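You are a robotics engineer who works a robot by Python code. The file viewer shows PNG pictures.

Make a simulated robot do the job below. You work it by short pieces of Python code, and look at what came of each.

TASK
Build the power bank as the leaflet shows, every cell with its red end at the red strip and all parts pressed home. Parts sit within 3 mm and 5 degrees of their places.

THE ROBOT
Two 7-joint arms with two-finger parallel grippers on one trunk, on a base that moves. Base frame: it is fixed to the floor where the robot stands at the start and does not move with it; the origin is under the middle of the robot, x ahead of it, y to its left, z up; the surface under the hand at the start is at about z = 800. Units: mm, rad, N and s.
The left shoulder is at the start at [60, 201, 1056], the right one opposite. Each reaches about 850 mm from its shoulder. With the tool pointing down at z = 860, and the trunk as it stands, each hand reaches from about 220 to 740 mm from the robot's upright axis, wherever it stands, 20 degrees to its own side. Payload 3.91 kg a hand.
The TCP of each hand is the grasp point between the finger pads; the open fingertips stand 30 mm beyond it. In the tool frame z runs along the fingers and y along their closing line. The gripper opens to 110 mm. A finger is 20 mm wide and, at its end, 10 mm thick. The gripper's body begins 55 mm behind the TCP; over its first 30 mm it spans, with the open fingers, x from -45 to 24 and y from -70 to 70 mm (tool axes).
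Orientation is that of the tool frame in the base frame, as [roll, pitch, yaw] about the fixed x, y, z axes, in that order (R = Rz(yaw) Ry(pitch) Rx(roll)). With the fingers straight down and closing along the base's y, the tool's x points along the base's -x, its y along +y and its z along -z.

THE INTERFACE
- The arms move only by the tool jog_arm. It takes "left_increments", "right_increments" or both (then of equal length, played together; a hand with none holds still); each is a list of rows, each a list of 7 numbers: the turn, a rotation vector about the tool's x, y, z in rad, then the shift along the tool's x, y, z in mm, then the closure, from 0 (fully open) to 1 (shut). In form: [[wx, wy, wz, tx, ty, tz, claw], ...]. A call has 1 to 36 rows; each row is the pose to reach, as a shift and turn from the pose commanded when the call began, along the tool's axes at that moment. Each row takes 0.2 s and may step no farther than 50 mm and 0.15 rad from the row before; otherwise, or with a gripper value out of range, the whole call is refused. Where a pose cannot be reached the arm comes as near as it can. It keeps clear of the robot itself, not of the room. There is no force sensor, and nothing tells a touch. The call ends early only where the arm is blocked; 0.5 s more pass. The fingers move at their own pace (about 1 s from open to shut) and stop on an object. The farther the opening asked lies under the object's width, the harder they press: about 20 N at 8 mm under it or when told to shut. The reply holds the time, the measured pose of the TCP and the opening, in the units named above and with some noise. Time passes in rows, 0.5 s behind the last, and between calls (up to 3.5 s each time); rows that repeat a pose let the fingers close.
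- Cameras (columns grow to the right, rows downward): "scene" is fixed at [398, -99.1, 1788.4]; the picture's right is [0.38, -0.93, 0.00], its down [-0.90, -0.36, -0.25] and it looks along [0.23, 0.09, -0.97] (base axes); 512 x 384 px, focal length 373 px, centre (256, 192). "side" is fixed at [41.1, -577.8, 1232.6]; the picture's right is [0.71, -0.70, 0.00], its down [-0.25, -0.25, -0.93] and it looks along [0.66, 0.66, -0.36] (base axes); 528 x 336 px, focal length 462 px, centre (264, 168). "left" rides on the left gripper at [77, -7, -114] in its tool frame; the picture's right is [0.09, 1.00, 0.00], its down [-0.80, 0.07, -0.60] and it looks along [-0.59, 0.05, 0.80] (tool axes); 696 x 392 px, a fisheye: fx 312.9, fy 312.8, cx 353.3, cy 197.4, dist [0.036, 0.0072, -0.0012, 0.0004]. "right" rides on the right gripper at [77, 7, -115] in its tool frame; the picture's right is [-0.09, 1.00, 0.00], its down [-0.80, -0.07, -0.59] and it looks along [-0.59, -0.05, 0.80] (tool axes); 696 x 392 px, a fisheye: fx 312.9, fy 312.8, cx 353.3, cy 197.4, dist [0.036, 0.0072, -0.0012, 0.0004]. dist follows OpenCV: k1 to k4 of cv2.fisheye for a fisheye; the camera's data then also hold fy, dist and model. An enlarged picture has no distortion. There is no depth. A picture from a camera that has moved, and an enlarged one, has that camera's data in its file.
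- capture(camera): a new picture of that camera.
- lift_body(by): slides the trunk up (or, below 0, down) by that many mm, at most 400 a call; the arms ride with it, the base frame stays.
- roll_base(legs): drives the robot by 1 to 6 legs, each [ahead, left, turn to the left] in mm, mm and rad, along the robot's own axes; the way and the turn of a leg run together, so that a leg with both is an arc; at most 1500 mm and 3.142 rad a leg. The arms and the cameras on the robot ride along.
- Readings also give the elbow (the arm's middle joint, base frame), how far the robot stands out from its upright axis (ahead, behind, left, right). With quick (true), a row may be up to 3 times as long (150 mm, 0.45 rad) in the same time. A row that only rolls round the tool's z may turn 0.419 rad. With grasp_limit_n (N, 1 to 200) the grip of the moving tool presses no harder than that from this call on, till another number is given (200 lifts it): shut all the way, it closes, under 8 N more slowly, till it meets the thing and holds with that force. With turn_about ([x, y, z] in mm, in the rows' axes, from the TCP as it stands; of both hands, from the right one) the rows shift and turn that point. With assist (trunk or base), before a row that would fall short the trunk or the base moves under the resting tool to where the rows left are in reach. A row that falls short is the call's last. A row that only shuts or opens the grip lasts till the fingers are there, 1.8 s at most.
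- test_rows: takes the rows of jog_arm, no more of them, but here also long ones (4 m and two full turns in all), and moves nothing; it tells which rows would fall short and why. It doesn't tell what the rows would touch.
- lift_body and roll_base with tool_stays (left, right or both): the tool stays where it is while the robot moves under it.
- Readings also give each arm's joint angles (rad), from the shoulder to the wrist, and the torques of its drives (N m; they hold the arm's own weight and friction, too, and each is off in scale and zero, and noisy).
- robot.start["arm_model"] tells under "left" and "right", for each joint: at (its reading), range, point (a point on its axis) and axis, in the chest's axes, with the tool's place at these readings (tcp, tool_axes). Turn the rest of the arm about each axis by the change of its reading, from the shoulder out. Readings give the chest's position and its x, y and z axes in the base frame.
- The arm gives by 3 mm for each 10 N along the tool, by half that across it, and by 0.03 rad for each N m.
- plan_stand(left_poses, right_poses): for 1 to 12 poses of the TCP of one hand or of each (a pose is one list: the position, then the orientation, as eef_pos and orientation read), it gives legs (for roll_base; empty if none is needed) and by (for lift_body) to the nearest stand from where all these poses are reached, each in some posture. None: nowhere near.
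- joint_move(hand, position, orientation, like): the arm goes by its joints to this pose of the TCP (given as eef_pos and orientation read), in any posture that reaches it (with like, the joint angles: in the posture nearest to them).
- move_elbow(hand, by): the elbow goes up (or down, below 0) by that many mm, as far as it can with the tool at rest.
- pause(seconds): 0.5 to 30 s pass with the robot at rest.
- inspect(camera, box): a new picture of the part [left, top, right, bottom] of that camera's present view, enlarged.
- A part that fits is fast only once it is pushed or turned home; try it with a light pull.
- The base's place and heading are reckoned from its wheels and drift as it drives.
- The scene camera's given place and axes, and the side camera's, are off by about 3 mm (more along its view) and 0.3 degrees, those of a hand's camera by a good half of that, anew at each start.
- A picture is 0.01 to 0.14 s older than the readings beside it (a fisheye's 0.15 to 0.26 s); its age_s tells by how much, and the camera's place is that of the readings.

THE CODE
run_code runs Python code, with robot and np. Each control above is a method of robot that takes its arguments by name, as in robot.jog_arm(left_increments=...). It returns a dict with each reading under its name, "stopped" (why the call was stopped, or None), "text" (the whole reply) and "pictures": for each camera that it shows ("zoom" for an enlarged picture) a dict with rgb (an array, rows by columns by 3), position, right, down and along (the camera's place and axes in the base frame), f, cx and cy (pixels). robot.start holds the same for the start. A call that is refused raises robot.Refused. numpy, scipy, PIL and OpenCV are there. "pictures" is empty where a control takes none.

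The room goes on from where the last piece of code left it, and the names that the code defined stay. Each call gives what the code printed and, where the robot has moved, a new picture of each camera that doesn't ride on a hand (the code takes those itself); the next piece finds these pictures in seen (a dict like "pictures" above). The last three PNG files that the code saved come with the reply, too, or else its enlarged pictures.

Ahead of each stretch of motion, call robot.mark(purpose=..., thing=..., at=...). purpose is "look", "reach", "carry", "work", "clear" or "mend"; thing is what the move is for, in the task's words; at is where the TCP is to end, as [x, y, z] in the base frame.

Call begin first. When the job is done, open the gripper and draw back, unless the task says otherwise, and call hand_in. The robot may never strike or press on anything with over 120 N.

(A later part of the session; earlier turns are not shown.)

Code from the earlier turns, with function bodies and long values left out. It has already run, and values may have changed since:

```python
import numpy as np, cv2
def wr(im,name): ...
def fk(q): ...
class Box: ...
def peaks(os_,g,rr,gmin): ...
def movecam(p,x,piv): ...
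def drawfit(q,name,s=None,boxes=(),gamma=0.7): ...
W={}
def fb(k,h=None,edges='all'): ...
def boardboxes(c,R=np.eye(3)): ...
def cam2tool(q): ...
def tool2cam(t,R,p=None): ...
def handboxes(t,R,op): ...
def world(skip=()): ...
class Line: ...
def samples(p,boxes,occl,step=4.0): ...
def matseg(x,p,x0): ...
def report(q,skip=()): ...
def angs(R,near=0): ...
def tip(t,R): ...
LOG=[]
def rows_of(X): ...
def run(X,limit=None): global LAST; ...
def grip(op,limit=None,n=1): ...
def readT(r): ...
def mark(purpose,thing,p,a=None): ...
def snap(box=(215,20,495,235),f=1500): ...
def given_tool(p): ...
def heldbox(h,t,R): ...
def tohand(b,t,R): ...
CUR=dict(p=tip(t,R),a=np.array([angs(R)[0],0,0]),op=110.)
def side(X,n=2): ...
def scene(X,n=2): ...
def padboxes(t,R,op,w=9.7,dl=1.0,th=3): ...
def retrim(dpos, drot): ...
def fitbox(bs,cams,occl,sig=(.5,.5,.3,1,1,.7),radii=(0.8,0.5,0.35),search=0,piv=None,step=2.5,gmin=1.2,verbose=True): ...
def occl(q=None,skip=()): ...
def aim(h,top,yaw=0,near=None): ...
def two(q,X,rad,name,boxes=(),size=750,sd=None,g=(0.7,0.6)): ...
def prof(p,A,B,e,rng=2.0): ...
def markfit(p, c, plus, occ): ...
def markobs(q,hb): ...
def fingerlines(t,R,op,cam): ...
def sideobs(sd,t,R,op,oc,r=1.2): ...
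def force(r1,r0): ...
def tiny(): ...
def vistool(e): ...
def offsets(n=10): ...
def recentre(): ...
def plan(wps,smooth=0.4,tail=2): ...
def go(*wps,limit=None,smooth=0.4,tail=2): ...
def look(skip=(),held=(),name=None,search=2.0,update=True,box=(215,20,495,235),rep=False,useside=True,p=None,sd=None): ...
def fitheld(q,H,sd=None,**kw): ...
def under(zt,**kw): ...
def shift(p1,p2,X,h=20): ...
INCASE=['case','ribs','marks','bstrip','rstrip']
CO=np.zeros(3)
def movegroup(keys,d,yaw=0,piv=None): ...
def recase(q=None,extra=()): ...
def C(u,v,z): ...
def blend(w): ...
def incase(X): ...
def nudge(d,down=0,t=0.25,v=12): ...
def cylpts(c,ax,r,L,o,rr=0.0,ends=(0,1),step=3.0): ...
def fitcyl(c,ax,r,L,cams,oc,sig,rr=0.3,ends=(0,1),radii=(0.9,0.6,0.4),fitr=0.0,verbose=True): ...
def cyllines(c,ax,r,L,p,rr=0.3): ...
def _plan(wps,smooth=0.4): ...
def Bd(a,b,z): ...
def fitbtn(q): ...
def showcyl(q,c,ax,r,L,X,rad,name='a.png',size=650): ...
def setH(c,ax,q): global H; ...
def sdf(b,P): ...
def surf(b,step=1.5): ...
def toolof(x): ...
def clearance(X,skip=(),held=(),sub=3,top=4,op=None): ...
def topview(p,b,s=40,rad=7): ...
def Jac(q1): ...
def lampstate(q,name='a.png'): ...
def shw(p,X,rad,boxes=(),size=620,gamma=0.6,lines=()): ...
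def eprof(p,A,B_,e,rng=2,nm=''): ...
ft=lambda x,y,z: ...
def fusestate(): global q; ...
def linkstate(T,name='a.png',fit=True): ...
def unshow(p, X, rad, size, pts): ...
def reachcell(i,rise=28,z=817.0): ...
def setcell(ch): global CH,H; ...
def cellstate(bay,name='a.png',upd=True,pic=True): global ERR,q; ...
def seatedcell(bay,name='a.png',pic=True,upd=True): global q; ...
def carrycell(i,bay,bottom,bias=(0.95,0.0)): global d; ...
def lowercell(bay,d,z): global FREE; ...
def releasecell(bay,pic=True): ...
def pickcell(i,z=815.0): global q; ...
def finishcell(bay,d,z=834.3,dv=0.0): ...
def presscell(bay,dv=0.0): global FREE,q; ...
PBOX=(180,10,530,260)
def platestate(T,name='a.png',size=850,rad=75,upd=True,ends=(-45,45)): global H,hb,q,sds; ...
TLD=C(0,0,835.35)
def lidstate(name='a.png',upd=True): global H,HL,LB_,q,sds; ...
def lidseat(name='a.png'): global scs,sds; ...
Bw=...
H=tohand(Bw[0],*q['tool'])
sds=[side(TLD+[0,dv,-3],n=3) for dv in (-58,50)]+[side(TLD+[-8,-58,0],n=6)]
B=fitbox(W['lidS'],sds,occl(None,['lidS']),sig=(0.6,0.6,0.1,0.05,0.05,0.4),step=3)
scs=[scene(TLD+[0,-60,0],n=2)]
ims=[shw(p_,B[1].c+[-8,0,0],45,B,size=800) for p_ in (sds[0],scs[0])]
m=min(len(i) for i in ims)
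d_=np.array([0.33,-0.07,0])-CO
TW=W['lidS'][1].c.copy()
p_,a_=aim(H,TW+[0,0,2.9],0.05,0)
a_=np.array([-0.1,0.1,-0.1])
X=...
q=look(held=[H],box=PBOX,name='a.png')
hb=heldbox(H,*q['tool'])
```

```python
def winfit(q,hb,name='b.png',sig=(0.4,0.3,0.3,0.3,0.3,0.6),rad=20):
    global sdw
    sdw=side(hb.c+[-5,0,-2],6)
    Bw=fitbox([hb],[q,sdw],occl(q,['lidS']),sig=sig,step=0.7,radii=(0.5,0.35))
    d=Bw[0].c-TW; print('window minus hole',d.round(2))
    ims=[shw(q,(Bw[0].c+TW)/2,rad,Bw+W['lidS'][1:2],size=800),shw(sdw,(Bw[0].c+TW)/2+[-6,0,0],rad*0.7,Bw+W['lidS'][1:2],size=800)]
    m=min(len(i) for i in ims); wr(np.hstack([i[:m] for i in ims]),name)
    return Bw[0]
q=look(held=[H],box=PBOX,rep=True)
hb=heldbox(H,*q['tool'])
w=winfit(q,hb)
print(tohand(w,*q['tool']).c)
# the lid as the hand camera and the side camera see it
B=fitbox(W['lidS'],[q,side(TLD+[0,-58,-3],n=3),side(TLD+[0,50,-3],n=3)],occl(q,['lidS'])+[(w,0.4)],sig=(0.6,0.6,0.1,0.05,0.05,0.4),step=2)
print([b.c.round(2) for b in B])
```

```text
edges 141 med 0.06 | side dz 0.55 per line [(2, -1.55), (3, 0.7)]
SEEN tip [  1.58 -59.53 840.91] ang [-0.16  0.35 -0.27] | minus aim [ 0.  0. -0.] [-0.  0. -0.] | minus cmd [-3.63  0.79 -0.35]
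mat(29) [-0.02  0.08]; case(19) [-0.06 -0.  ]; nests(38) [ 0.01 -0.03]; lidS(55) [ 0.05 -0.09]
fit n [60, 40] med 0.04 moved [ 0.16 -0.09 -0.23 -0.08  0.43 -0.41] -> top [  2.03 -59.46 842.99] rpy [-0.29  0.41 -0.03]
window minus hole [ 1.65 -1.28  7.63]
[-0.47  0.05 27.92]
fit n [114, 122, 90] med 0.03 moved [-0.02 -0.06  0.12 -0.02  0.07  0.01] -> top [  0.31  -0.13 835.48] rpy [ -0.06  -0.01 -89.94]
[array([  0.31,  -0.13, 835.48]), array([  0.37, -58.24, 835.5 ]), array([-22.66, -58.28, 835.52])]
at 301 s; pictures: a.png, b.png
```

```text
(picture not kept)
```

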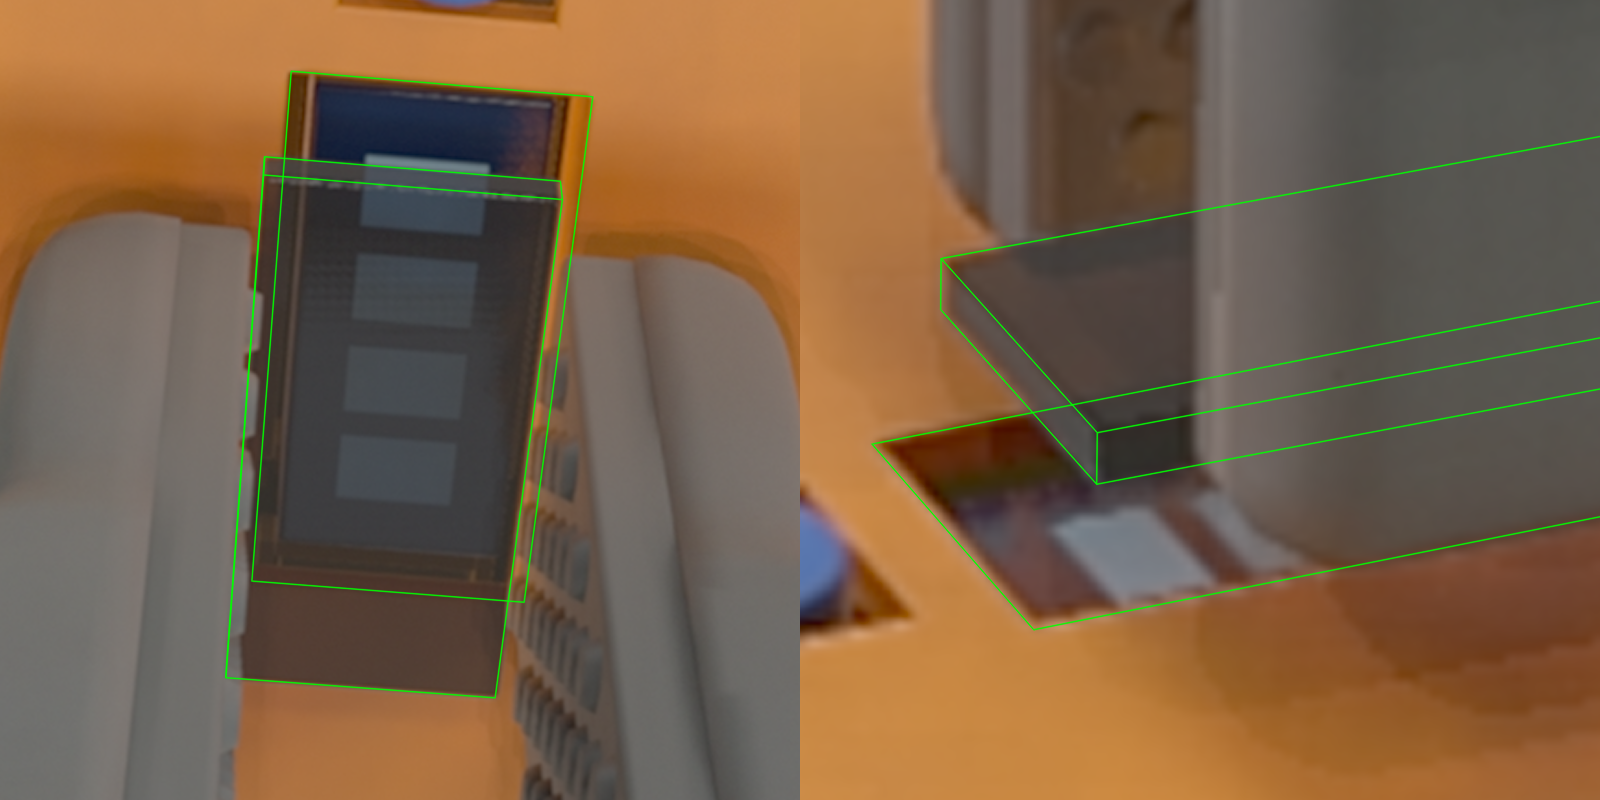

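```python
H=tohand(w,*q['tool']); TW=np.array([0.37,-58.22,835.42])
go(dict(p=CUR['p']+[-1.5,0.7,-2.5],v=14),dict(dz=-2.0,v=10),smooth=0.2,tail=2)
q=look(held=[H],box=PBOX,rep=True)
w=winfit(q,heldbox(H,*q['tool']))
```

```text
6 rows, t=302.2 stopped: None | aim [  0.08 -58.83 836.41] [-0.16  0.35 -0.27] | read [  0.91 -59.67 838.5 ] [-0.12  0.32  0.  ] open 13.5 chest z 1055.3 torq [-4.03, -12.0, 0.5, -4.04, 0.06, 0.03, 0.0]
edges 124 med 0.06 | side dz 0.70 per line [(2, -0.05), (3, 0.75)]
SEEN tip [  0.08 -57.92 836.67] ang [-0.15  0.33 -0.23] | minus aim [0.   0.91 0.26] [ 0.   -0.01  0.04] | minus cmd [-3.63  1.67 -0.09]
mat(28) [-0.03  0.08]; case(19) [-0.06 -0.  ]; nests(25) [ 0.03 -0.05]; lidS(52) [ 0.05 -0.09]
fit n [60, 45] med 0.03 moved [ 0.02  0.08 -0.11  0.05 -0.18  0.21] -> top [  0.56 -57.78 838.63] rpy [-0.22  0.28  0.19]
window minus hole [0.19 0.44 3.21]
at 302 s; pictures: scene, side, a.png, b.png
```

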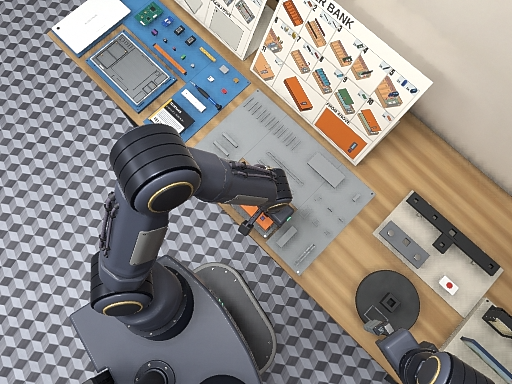

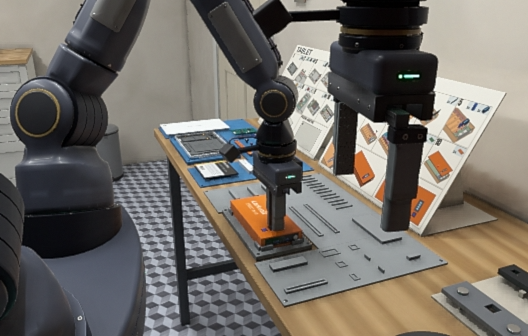

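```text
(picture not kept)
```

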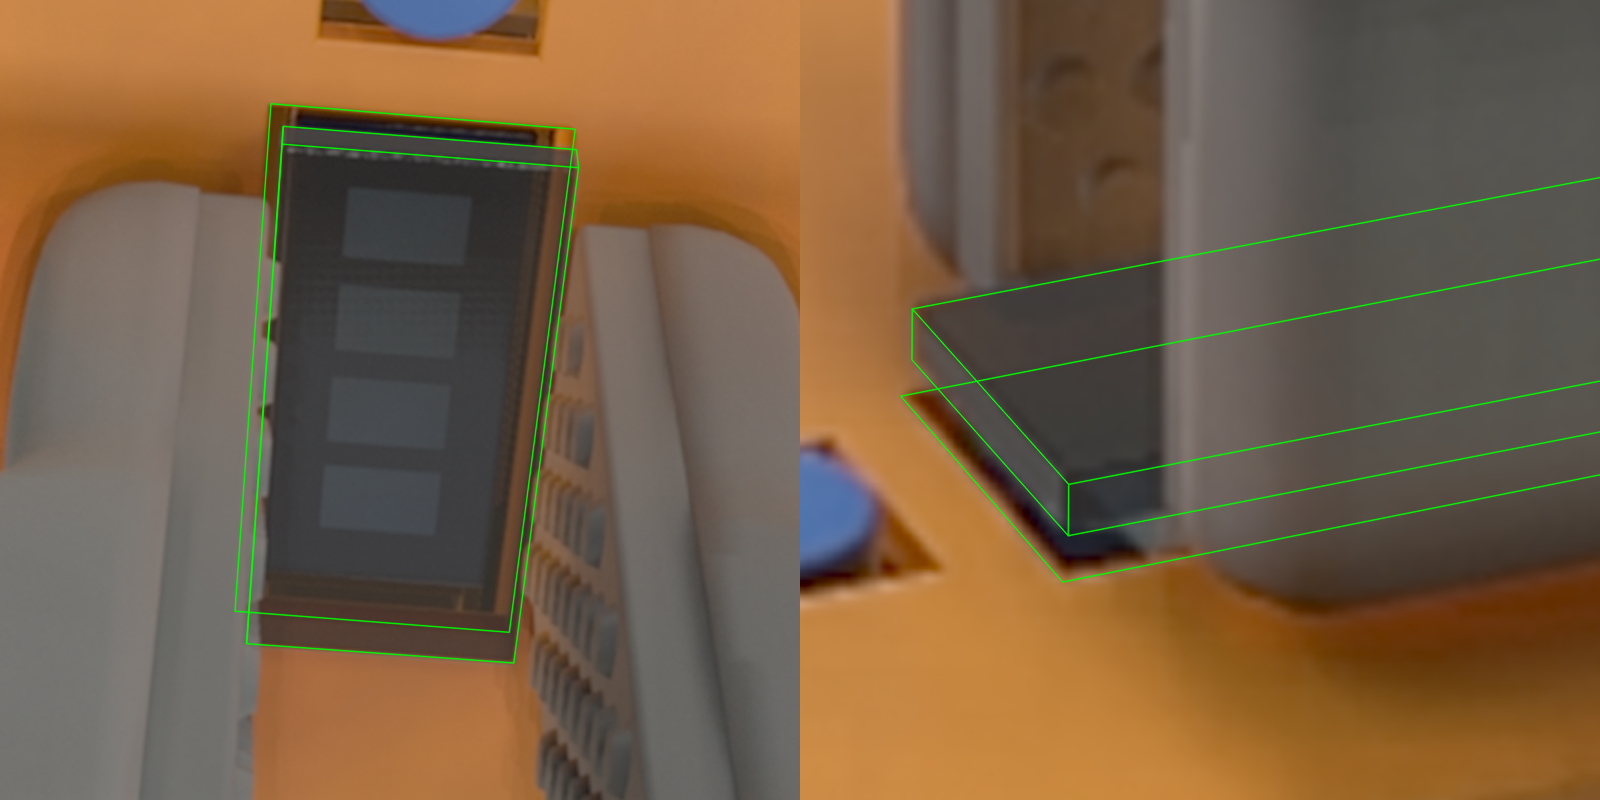

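```python
go(dict(p=CUR['p']+[-0.1,-0.2,-0.6],t=0.25),smooth=0.2,tail=2)
q=look(held=[H],box=PBOX,rep=True)
w=winfit(q,heldbox(H,*q['tool']))
```

```text
4 rows, t=303.1 stopped: None | aim [ -0.02 -58.12 836.07] [-0.15  0.33 -0.23] | read [  3.27 -59.47 837.9 ] [-0.12  0.32 -0.11] open 13.5 chest z 1055.3 torq [-3.91, -11.37, 0.63, -3.94, 0.08, 0.02, -0.01]
edges 126 med 0.06 | side dz 0.70 per line [(2, -0.05), (3, 0.75)]
SEEN tip [  0.86 -58.25 836.12] ang [-0.16  0.34 -0.25] | minus aim [ 0.88 -0.13  0.05] [-0.    0.01 -0.02] | minus cmd [-2.74  1.54 -0.04]
mat(28) [-0.03  0.08]; case(19) [-0.06 -0.  ]; nests(27) [ 0.02 -0.04]; lidS(52) [ 0.05 -0.09]
fit n [60, 43] med 0.04 moved [-0.03  0.06 -0.02 -0.09 -0.15  0.23] -> top [  1.29 -58.13 838.18] rpy [-0.37  0.29  0.2 ]
window minus hole [0.92 0.09 2.76]
at 303 s; pictures: scene, side, a.png, b.png
```

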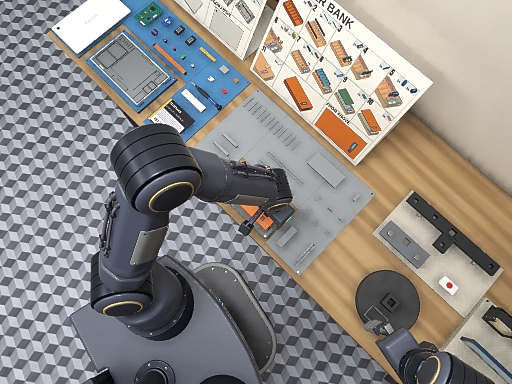

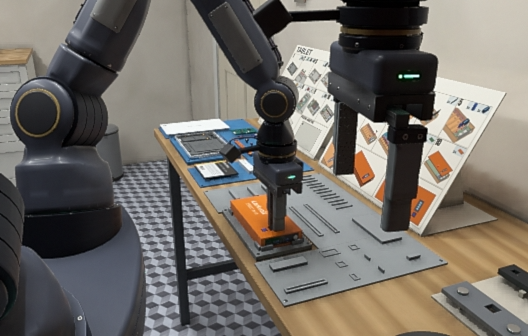

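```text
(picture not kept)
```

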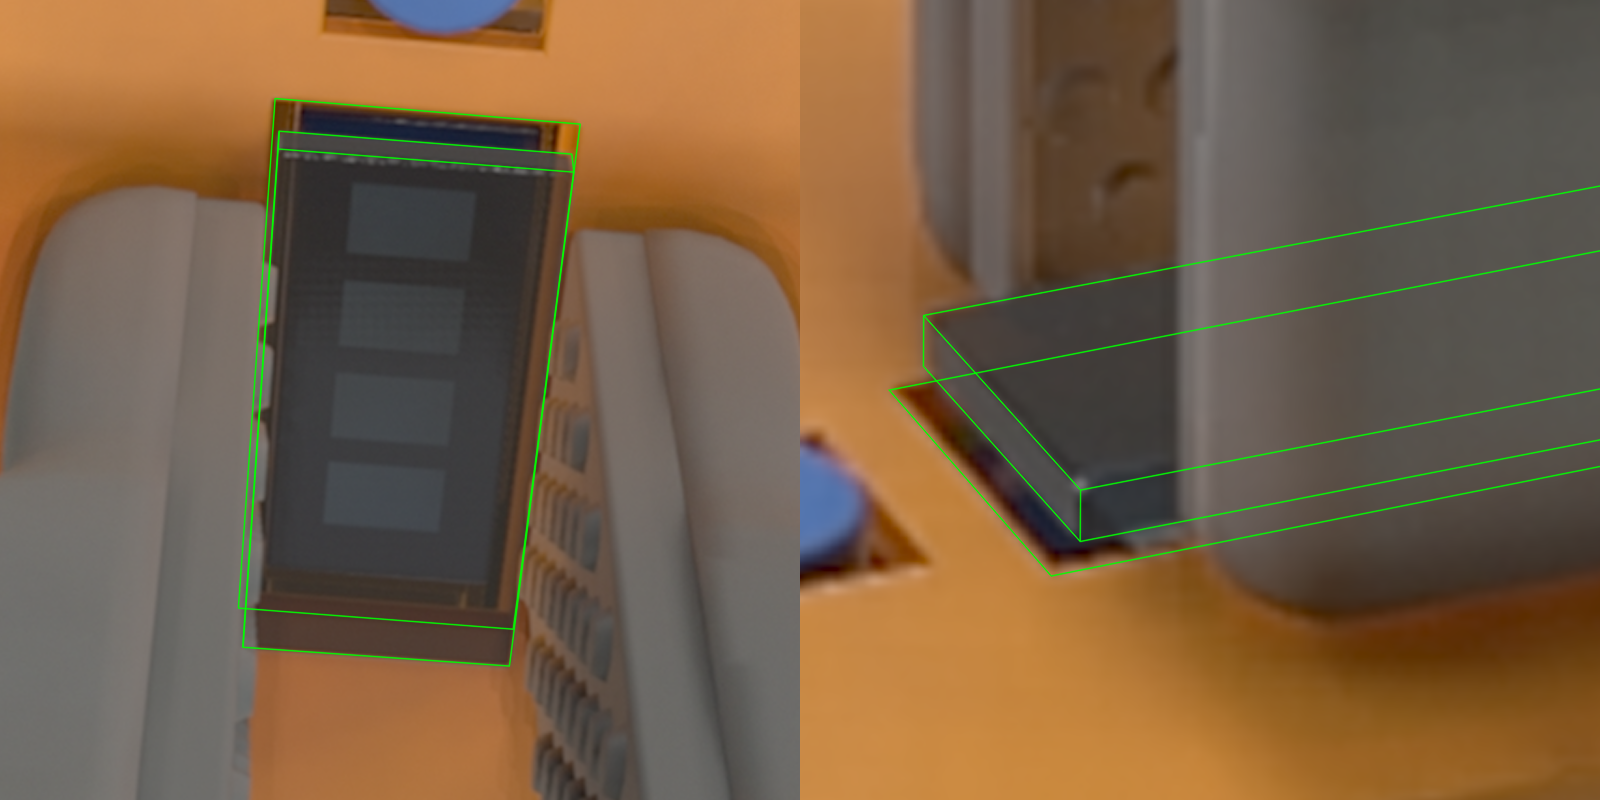

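```python
np.set_printoptions(linewidth=160)
Q=np.array([l['r']['left_joint angles'] for l in LOG[-4:]]); print(Q); print((np.diff(Q,axis=0)*1000).round(1))
print(np.array([l['r']['left_joint torques'] for l in LOG[-4:]]))
q1=Q[-1]
def tipfk(q_): t_,R_=fk(q_); return t_+30*R_[:,2],R_
t0,R0=tipfk(q1); J=np.zeros((6,7))
from scipy.spatial.transform import Rotation as Rot_
for i in range(7):
    t1,R1=tipfk(q1+1e-4*np.eye(7)[i]); J[:3,i]=(t1-t0)/1e-4/1000; J[3:,i]=Rot_.from_matrix(R1@R0.T).as_rotvec()/1e-4
print(t0, R0.round(2)); print(J.round(3))
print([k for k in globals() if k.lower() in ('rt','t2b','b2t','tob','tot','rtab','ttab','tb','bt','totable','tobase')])
```

```text
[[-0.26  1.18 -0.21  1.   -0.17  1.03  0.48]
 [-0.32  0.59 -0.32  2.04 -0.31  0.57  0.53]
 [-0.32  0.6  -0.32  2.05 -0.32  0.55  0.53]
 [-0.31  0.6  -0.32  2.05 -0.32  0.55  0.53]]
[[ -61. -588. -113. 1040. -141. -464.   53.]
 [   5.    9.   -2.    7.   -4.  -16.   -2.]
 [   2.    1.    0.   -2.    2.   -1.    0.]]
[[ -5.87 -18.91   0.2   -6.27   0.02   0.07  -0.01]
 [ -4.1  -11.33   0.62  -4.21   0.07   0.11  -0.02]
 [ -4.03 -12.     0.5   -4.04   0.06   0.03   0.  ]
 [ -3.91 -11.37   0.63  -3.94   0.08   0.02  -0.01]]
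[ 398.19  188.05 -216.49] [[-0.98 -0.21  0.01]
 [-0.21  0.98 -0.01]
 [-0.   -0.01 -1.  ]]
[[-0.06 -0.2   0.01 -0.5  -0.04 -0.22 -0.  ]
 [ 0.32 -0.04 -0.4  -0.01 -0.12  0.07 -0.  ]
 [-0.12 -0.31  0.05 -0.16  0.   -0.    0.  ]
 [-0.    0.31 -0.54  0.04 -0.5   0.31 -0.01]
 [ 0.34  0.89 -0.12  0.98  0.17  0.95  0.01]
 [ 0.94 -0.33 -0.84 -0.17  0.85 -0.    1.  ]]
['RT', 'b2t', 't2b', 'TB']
at 303 s; pictures: none, as the robot has not moved
```

```python
go(dict(p=CUR['p']+[-0.25,-0.03,-0.12],t=0.2),smooth=0.1,tail=2)
q=look(held=[H],box=PBOX,rep=True)
w=winfit(q,heldbox(H,*q['tool']))
```

```text
3 rows, t=303.8 stopped: None | aim [  0.61 -58.28 836.  ] [-0.16  0.34 -0.25] | read [  3.27 -59.47 837.9 ] [-0.12  0.32 -0.11] open 13.5 chest z 1055.3 torq [-4.03, -11.47, 0.5, -3.75, 0.02, 0.03, 0.02]
edges 124 med 0.06 | side dz 0.75 per line [(2, -0.05), (3, 0.75)]
SEEN tip [  0.87 -58.27 836.12] ang [-0.16  0.34 -0.26] | minus aim [0.26 0.01 0.12] [-0.   -0.   -0.01] | minus cmd [-2.48  1.55  0.08]
mat(28) [-0.02  0.07]; case(19) [-0.06 -0.  ]; nests(25) [ 0.02 -0.05]; lidS(52) [ 0.05 -0.09]
fit n [60, 44] med 0.03 moved [-0.07  0.04  0.04 -0.17 -0.13  0.13] -> top [  1.26 -58.16 838.25] rpy [-0.45  0.3   0.1 ]
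window minus hole [0.89 0.06 2.83]
at 304 s; pictures: scene, side, a.png, b.png
```

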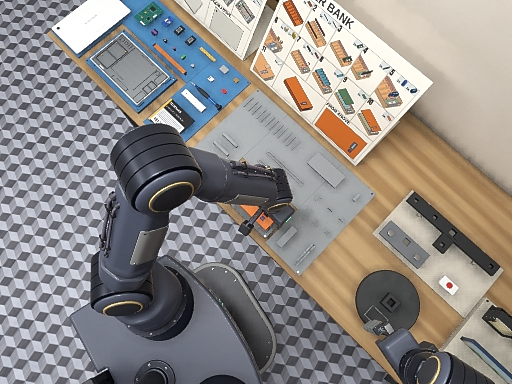

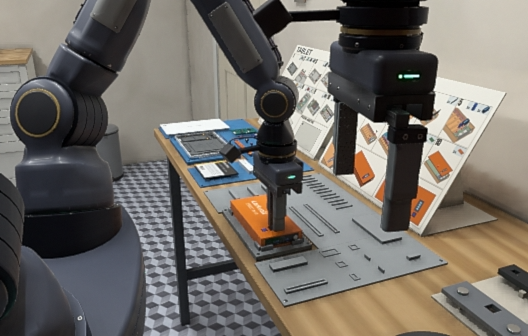

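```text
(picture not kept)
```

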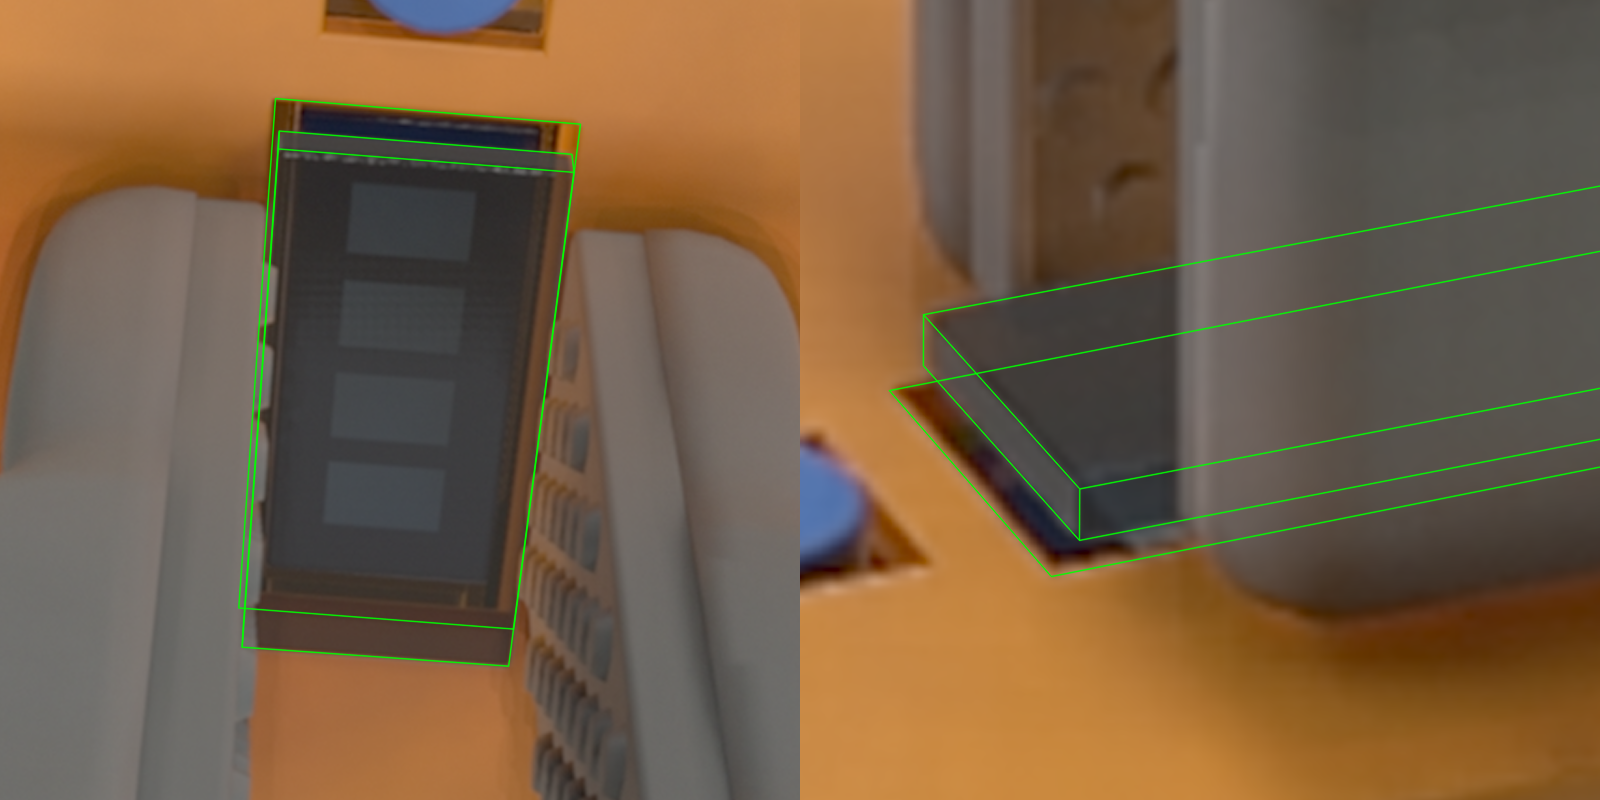

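```python
go(dict(p=CUR['p']+[-0.22,0.0,-0.05],t=0.2),smooth=0.1,tail=2)
q=look(held=[H],box=PBOX,rep=True)
w=winfit(q,heldbox(H,*q['tool']))
```

```text
3 rows, t=304.5 stopped: None | aim [  0.65 -58.27 836.07] [-0.16  0.34 -0.26] | read [  2.61 -60.5  839.1 ] [-0.12  0.32 -0.11] open 13.5 chest z 1055.3 torq [-3.31, -11.49, 0.68, -4.02, 0.05, 0.03, -0.02]
edges 124 med 0.06 | side dz 0.75 per line [(2, 0.2), (3, 0.85)]
SEEN tip [  0.26 -58.58 836.56] ang [-0.16  0.33 -0.27] | minus aim [-0.39 -0.31  0.48] [-0.   -0.   -0.01] | minus cmd [-2.88  1.24  0.57]
mat(28) [-0.02  0.08]; case(19) [-0.06 -0.  ]; nests(25) [ 0.02 -0.05]; lidS(52) [ 0.05 -0.09]
fit n [61, 44] med 0.02 moved [-0.09 -0.02  0.08 -0.15 -0.09  0.13] -> top [  0.63 -58.53 838.72] rpy [-0.42  0.32  0.1 ]
window minus hole [ 0.26 -0.31  3.3 ]
at 305 s; pictures: scene, side, a.png, b.png
```

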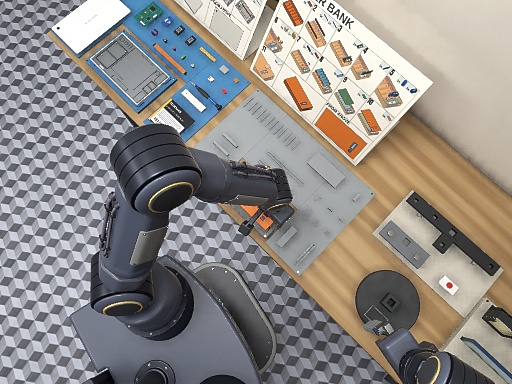

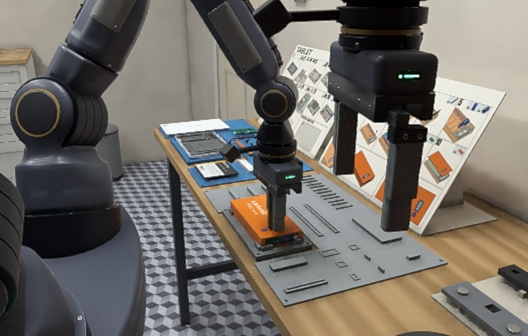

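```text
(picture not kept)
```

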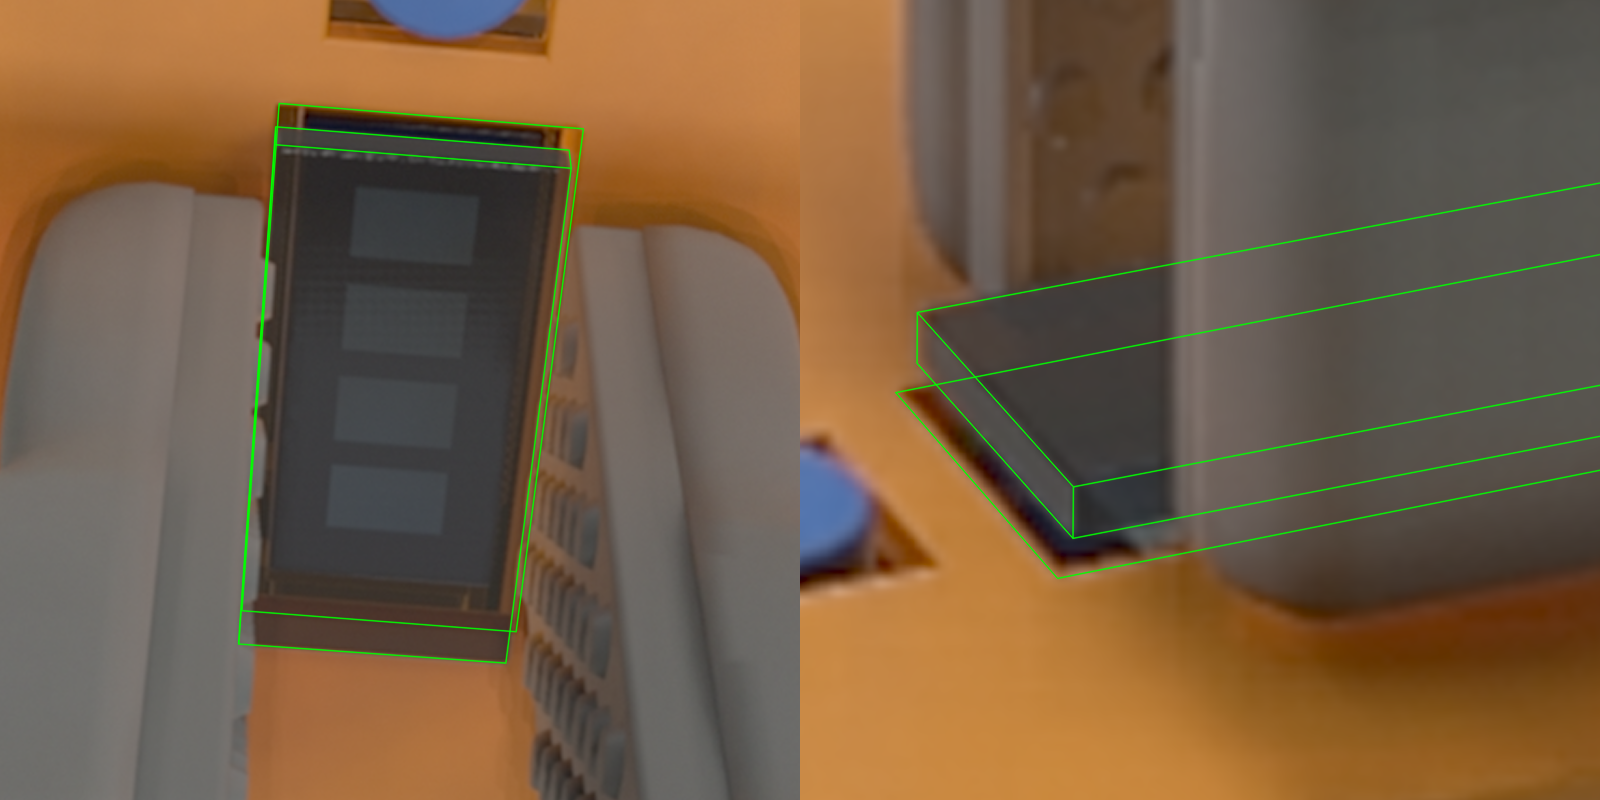

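```python
grip(18)
q=look(box=PBOX,rep=True)
w0=Box(TW+[0,0,-0.05],[28,14,2],yaw=0.05)
sdw=side(TW+[-5,0,0],6)
ims=[shw(q,TW,20,[],size=800),shw(sdw,TW+[-6,0,0],14,[],size=800)]
ims2=[shw(q,TW,20,W['lidS'][1:2],size=800),shw(sdw,TW+[-6,0,0],14,W['lidS'][1:2],size=800)]
m=min(len(i) for i in ims+ims2); wr(np.vstack([np.hstack([i[:m] for i in ims]),np.hstack([i[:m] for i in ims2])]),'b.png')
```

```text
1 rows, t=305.3 stopped: None | aim [  0.26 -58.58 836.56] [-0.16  0.33 -0.27] | read [  1.82 -59.05 837.6 ] [-0.17 -0.03 -0.23] open 18.3 chest z 1055.3 torq [-3.59, -11.23, 0.54, -4.03, 0.1, 0.04, 0.0]
edges 138 med 0.06 | side dz 0.55 per line [(0, 0.3), (1, -0.5), (2, 0.2), (3, 0.7)]
SEEN tip [ -0.51 -57.98 836.66] ang [-0.12  0.13 -0.38] | minus aim [-0.77  0.6   0.11] [ 0.05 -0.2  -0.1 ] | minus cmd [-3.65  1.84  0.67]
mat(28) [-0.03  0.09]; case(19) [-0.06 -0.  ]; nests(25) [ 0.03 -0.04]; lidS(66) [ 0.05 -0.08]
at 305 s; pictures: scene, side, a.png, b.png
```

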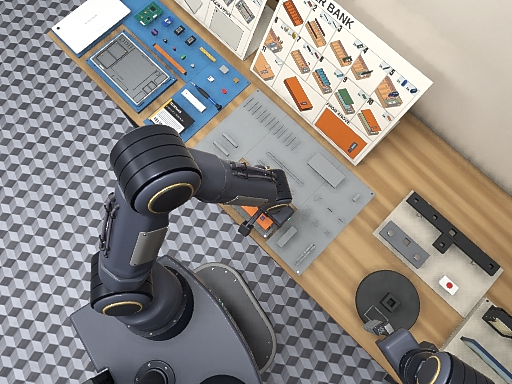

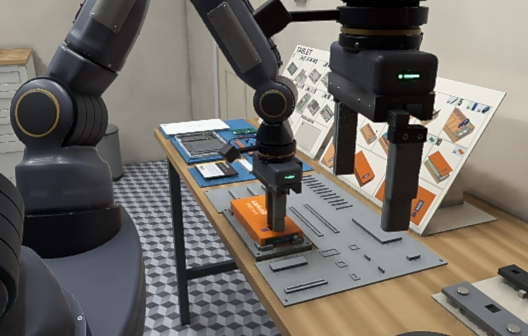

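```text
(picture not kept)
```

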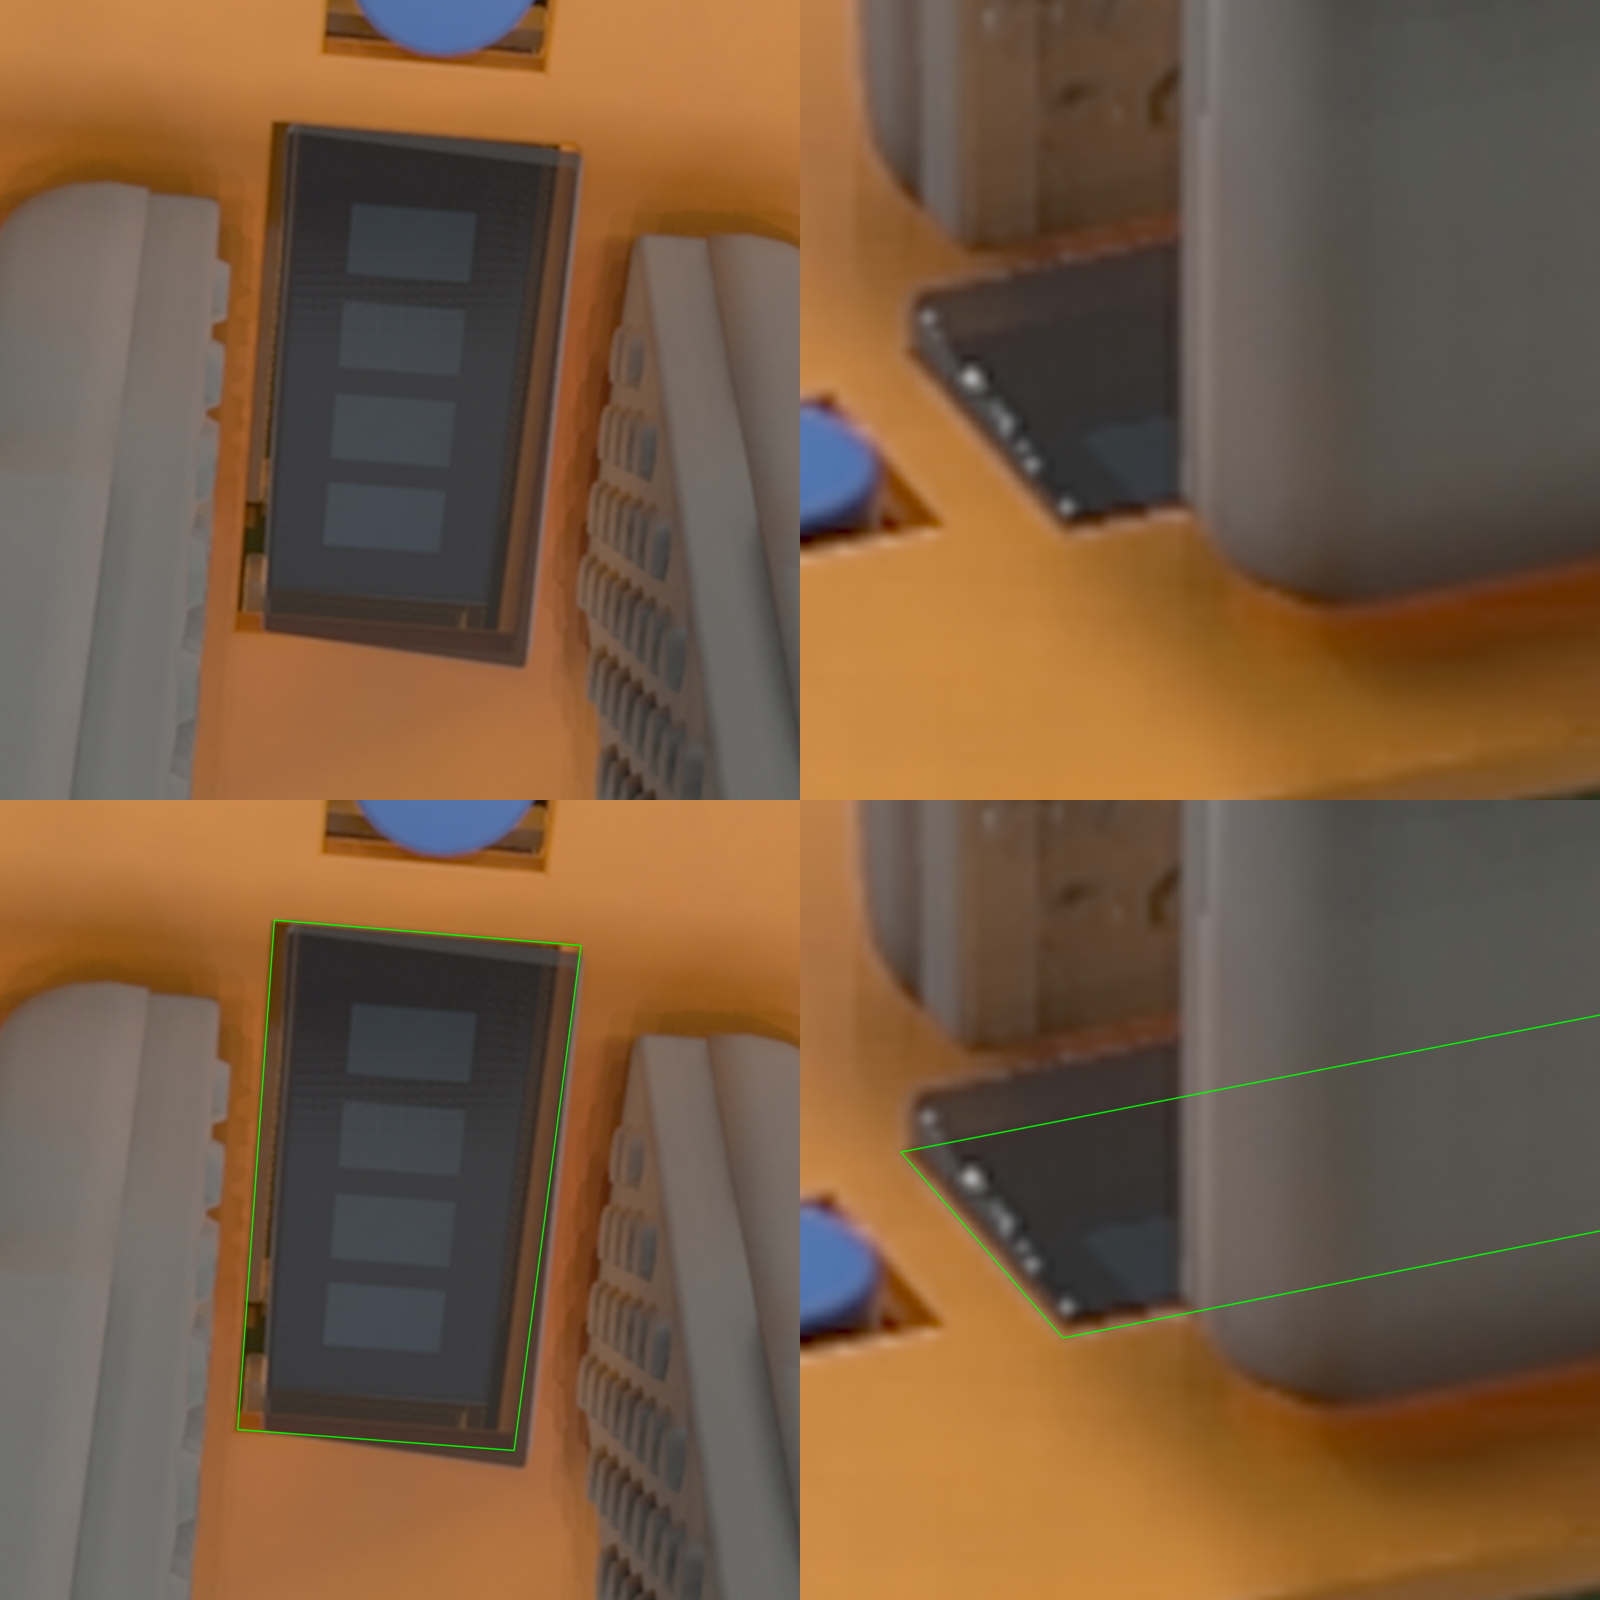

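```python
R0_=Rot_.from_euler('xyz',[8.5,0,1.2],degrees=True).as_matrix()
w0=Box(TW+[0,0.75,0.9],[28,14,2],R=R0_)
Bw=fitbox([w0],[q,sdw],occl(q,['lidS'])+[(W['lidS'][0],0.0)][:0],sig=(0.5,0.5,0.3,1.5,1.0,1.5),step=0.7,radii=(0.6,0.4))
w=Bw[0]; print((w.c-TW).round(2))
for sx in (-1,1):
    for sy in (-1,1):
        print(sx,sy,'top',(w.c+w.R@[14*sx,7*sy,0]-TW).round(2),'bottom',(w.c+w.R@[14*sx,7*sy,-2]-TW).round(2))
ims=[shw(q,TW,20,Bw,size=800),shw(sdw,TW+[-6,0,0],14,Bw,size=800)]
m=min(len(i) for i in ims); wr(np.hstack([i[:m] for i in ims]),'b.png')
```

```text
fit n [168, 38] med 0.06 moved [ 0.06 -0.23  0.27 -0.45  0.01  0.21] -> top [  0.43 -57.7  836.59] rpy [8.05 0.02 1.41]
[0.06 0.52 1.17]
-1 -1 top [-13.77  -6.75   0.2 ] bottom [-13.77  -6.47  -1.78]
-1 1 top [-14.11   7.1    2.16] bottom [-14.12   7.38   0.18]
1 -1 top [14.22 -6.06  0.19] bottom [14.22 -5.78 -1.79]
1 1 top [13.88  7.79  2.15] bottom [13.88  8.07  0.17]
at 305 s; pictures: b.png
```

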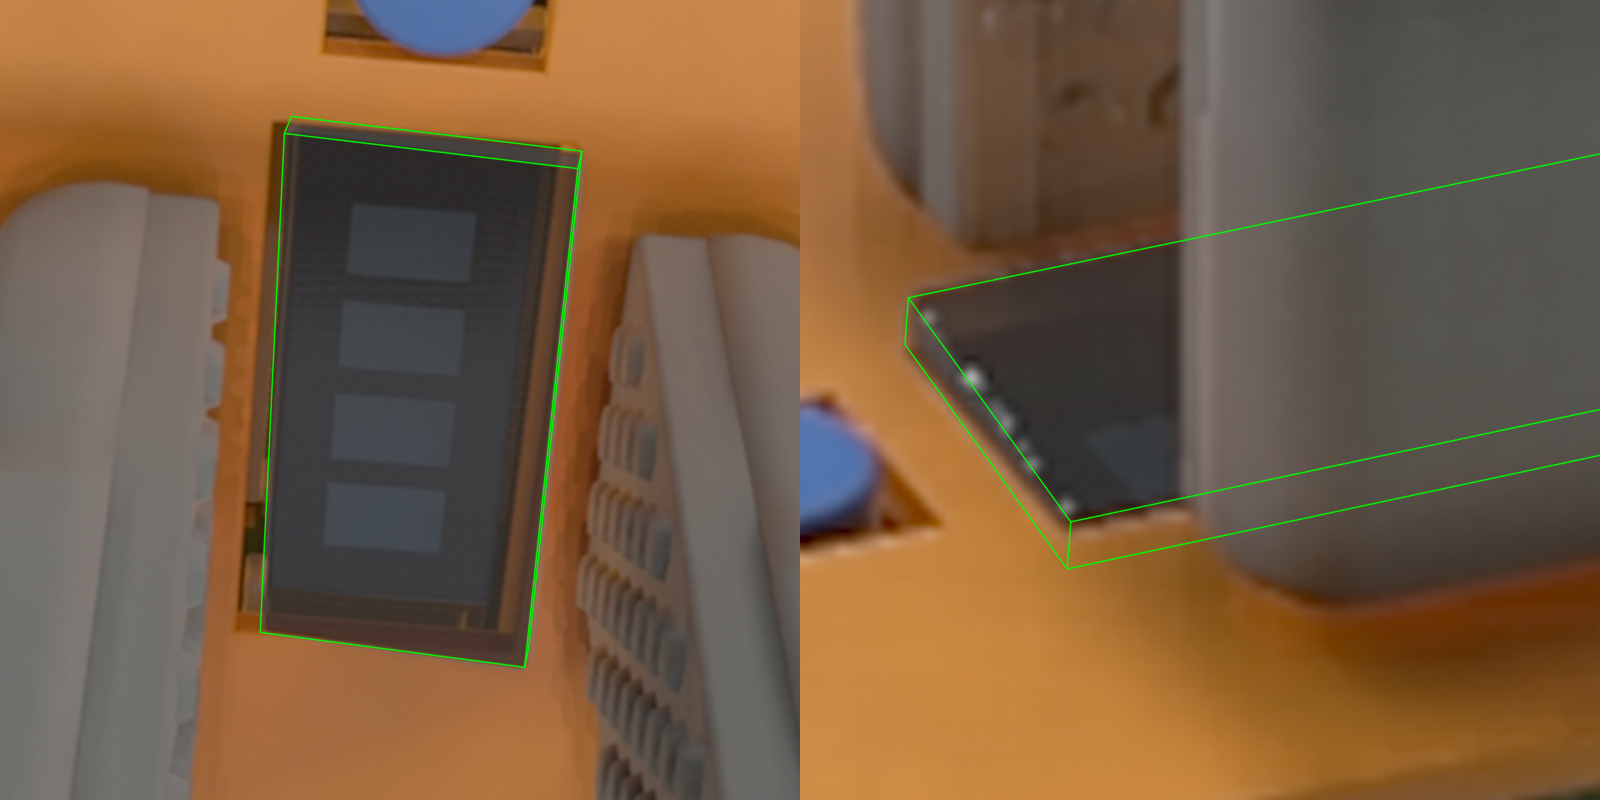

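```python
mark('work','window',np.array([TW[0],TW[1],835.4]),CUR['a'])
grip(3,limit=3)
q=look(box=PBOX,rep=True)
sdw=side(TW+[-5,0,0],6)
ims=[shw(q,TW,20,[],size=800),shw(sdw,TW+[-6,0,0],14,[],size=800)]
ims2=[shw(q,TW,20,W['lidS'][1:2],size=800),shw(sdw,TW+[-6,0,0],14,W['lidS'][1:2],size=800)]
m=min(len(i) for i in ims+ims2); wr(np.vstack([np.hstack([i[:m] for i in ims]),np.hstack([i[:m] for i in ims2])]),'b.png')
```

```text
1 rows, t=307.1 stopped: None | aim [ -0.51 -57.98 836.66] [-0.12  0.13 -0.38] | read [  1.64 -60.38 838.3 ] [-0.17  0.03  0.11] open 2.1 chest z 1055.3 torq [-3.86, -11.61, 0.39, -3.9, 0.09, 0.06, 0.04]
edges 134 med 0.06 | side dz 0.75 per line [(0, 0.05), (2, -0.05), (3, 0.75)]
SEEN tip [  0.11 -57.5  836.67] ang [-0.16  0.07 -0.08] | minus aim [0.62 0.48 0.01] [-0.04 -0.06  0.3 ] | minus cmd [-3.02  2.32  0.68]
mat(28) [-0.04  0.1 ]; case(19) [-0.06 -0.  ]; nests(25) [ 0.04 -0.03]; lidS(62) [ 0.05 -0.06]
at 307 s; pictures: scene, side, a.png, b.png
```

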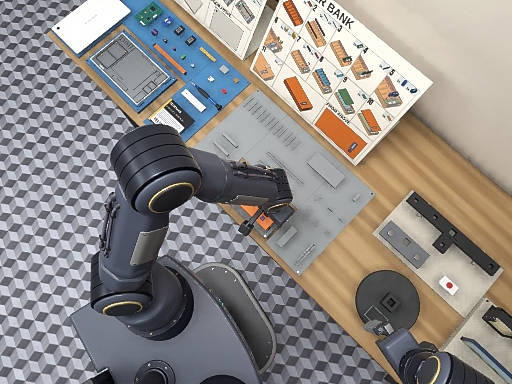

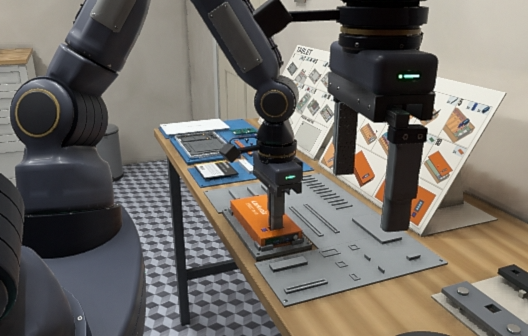

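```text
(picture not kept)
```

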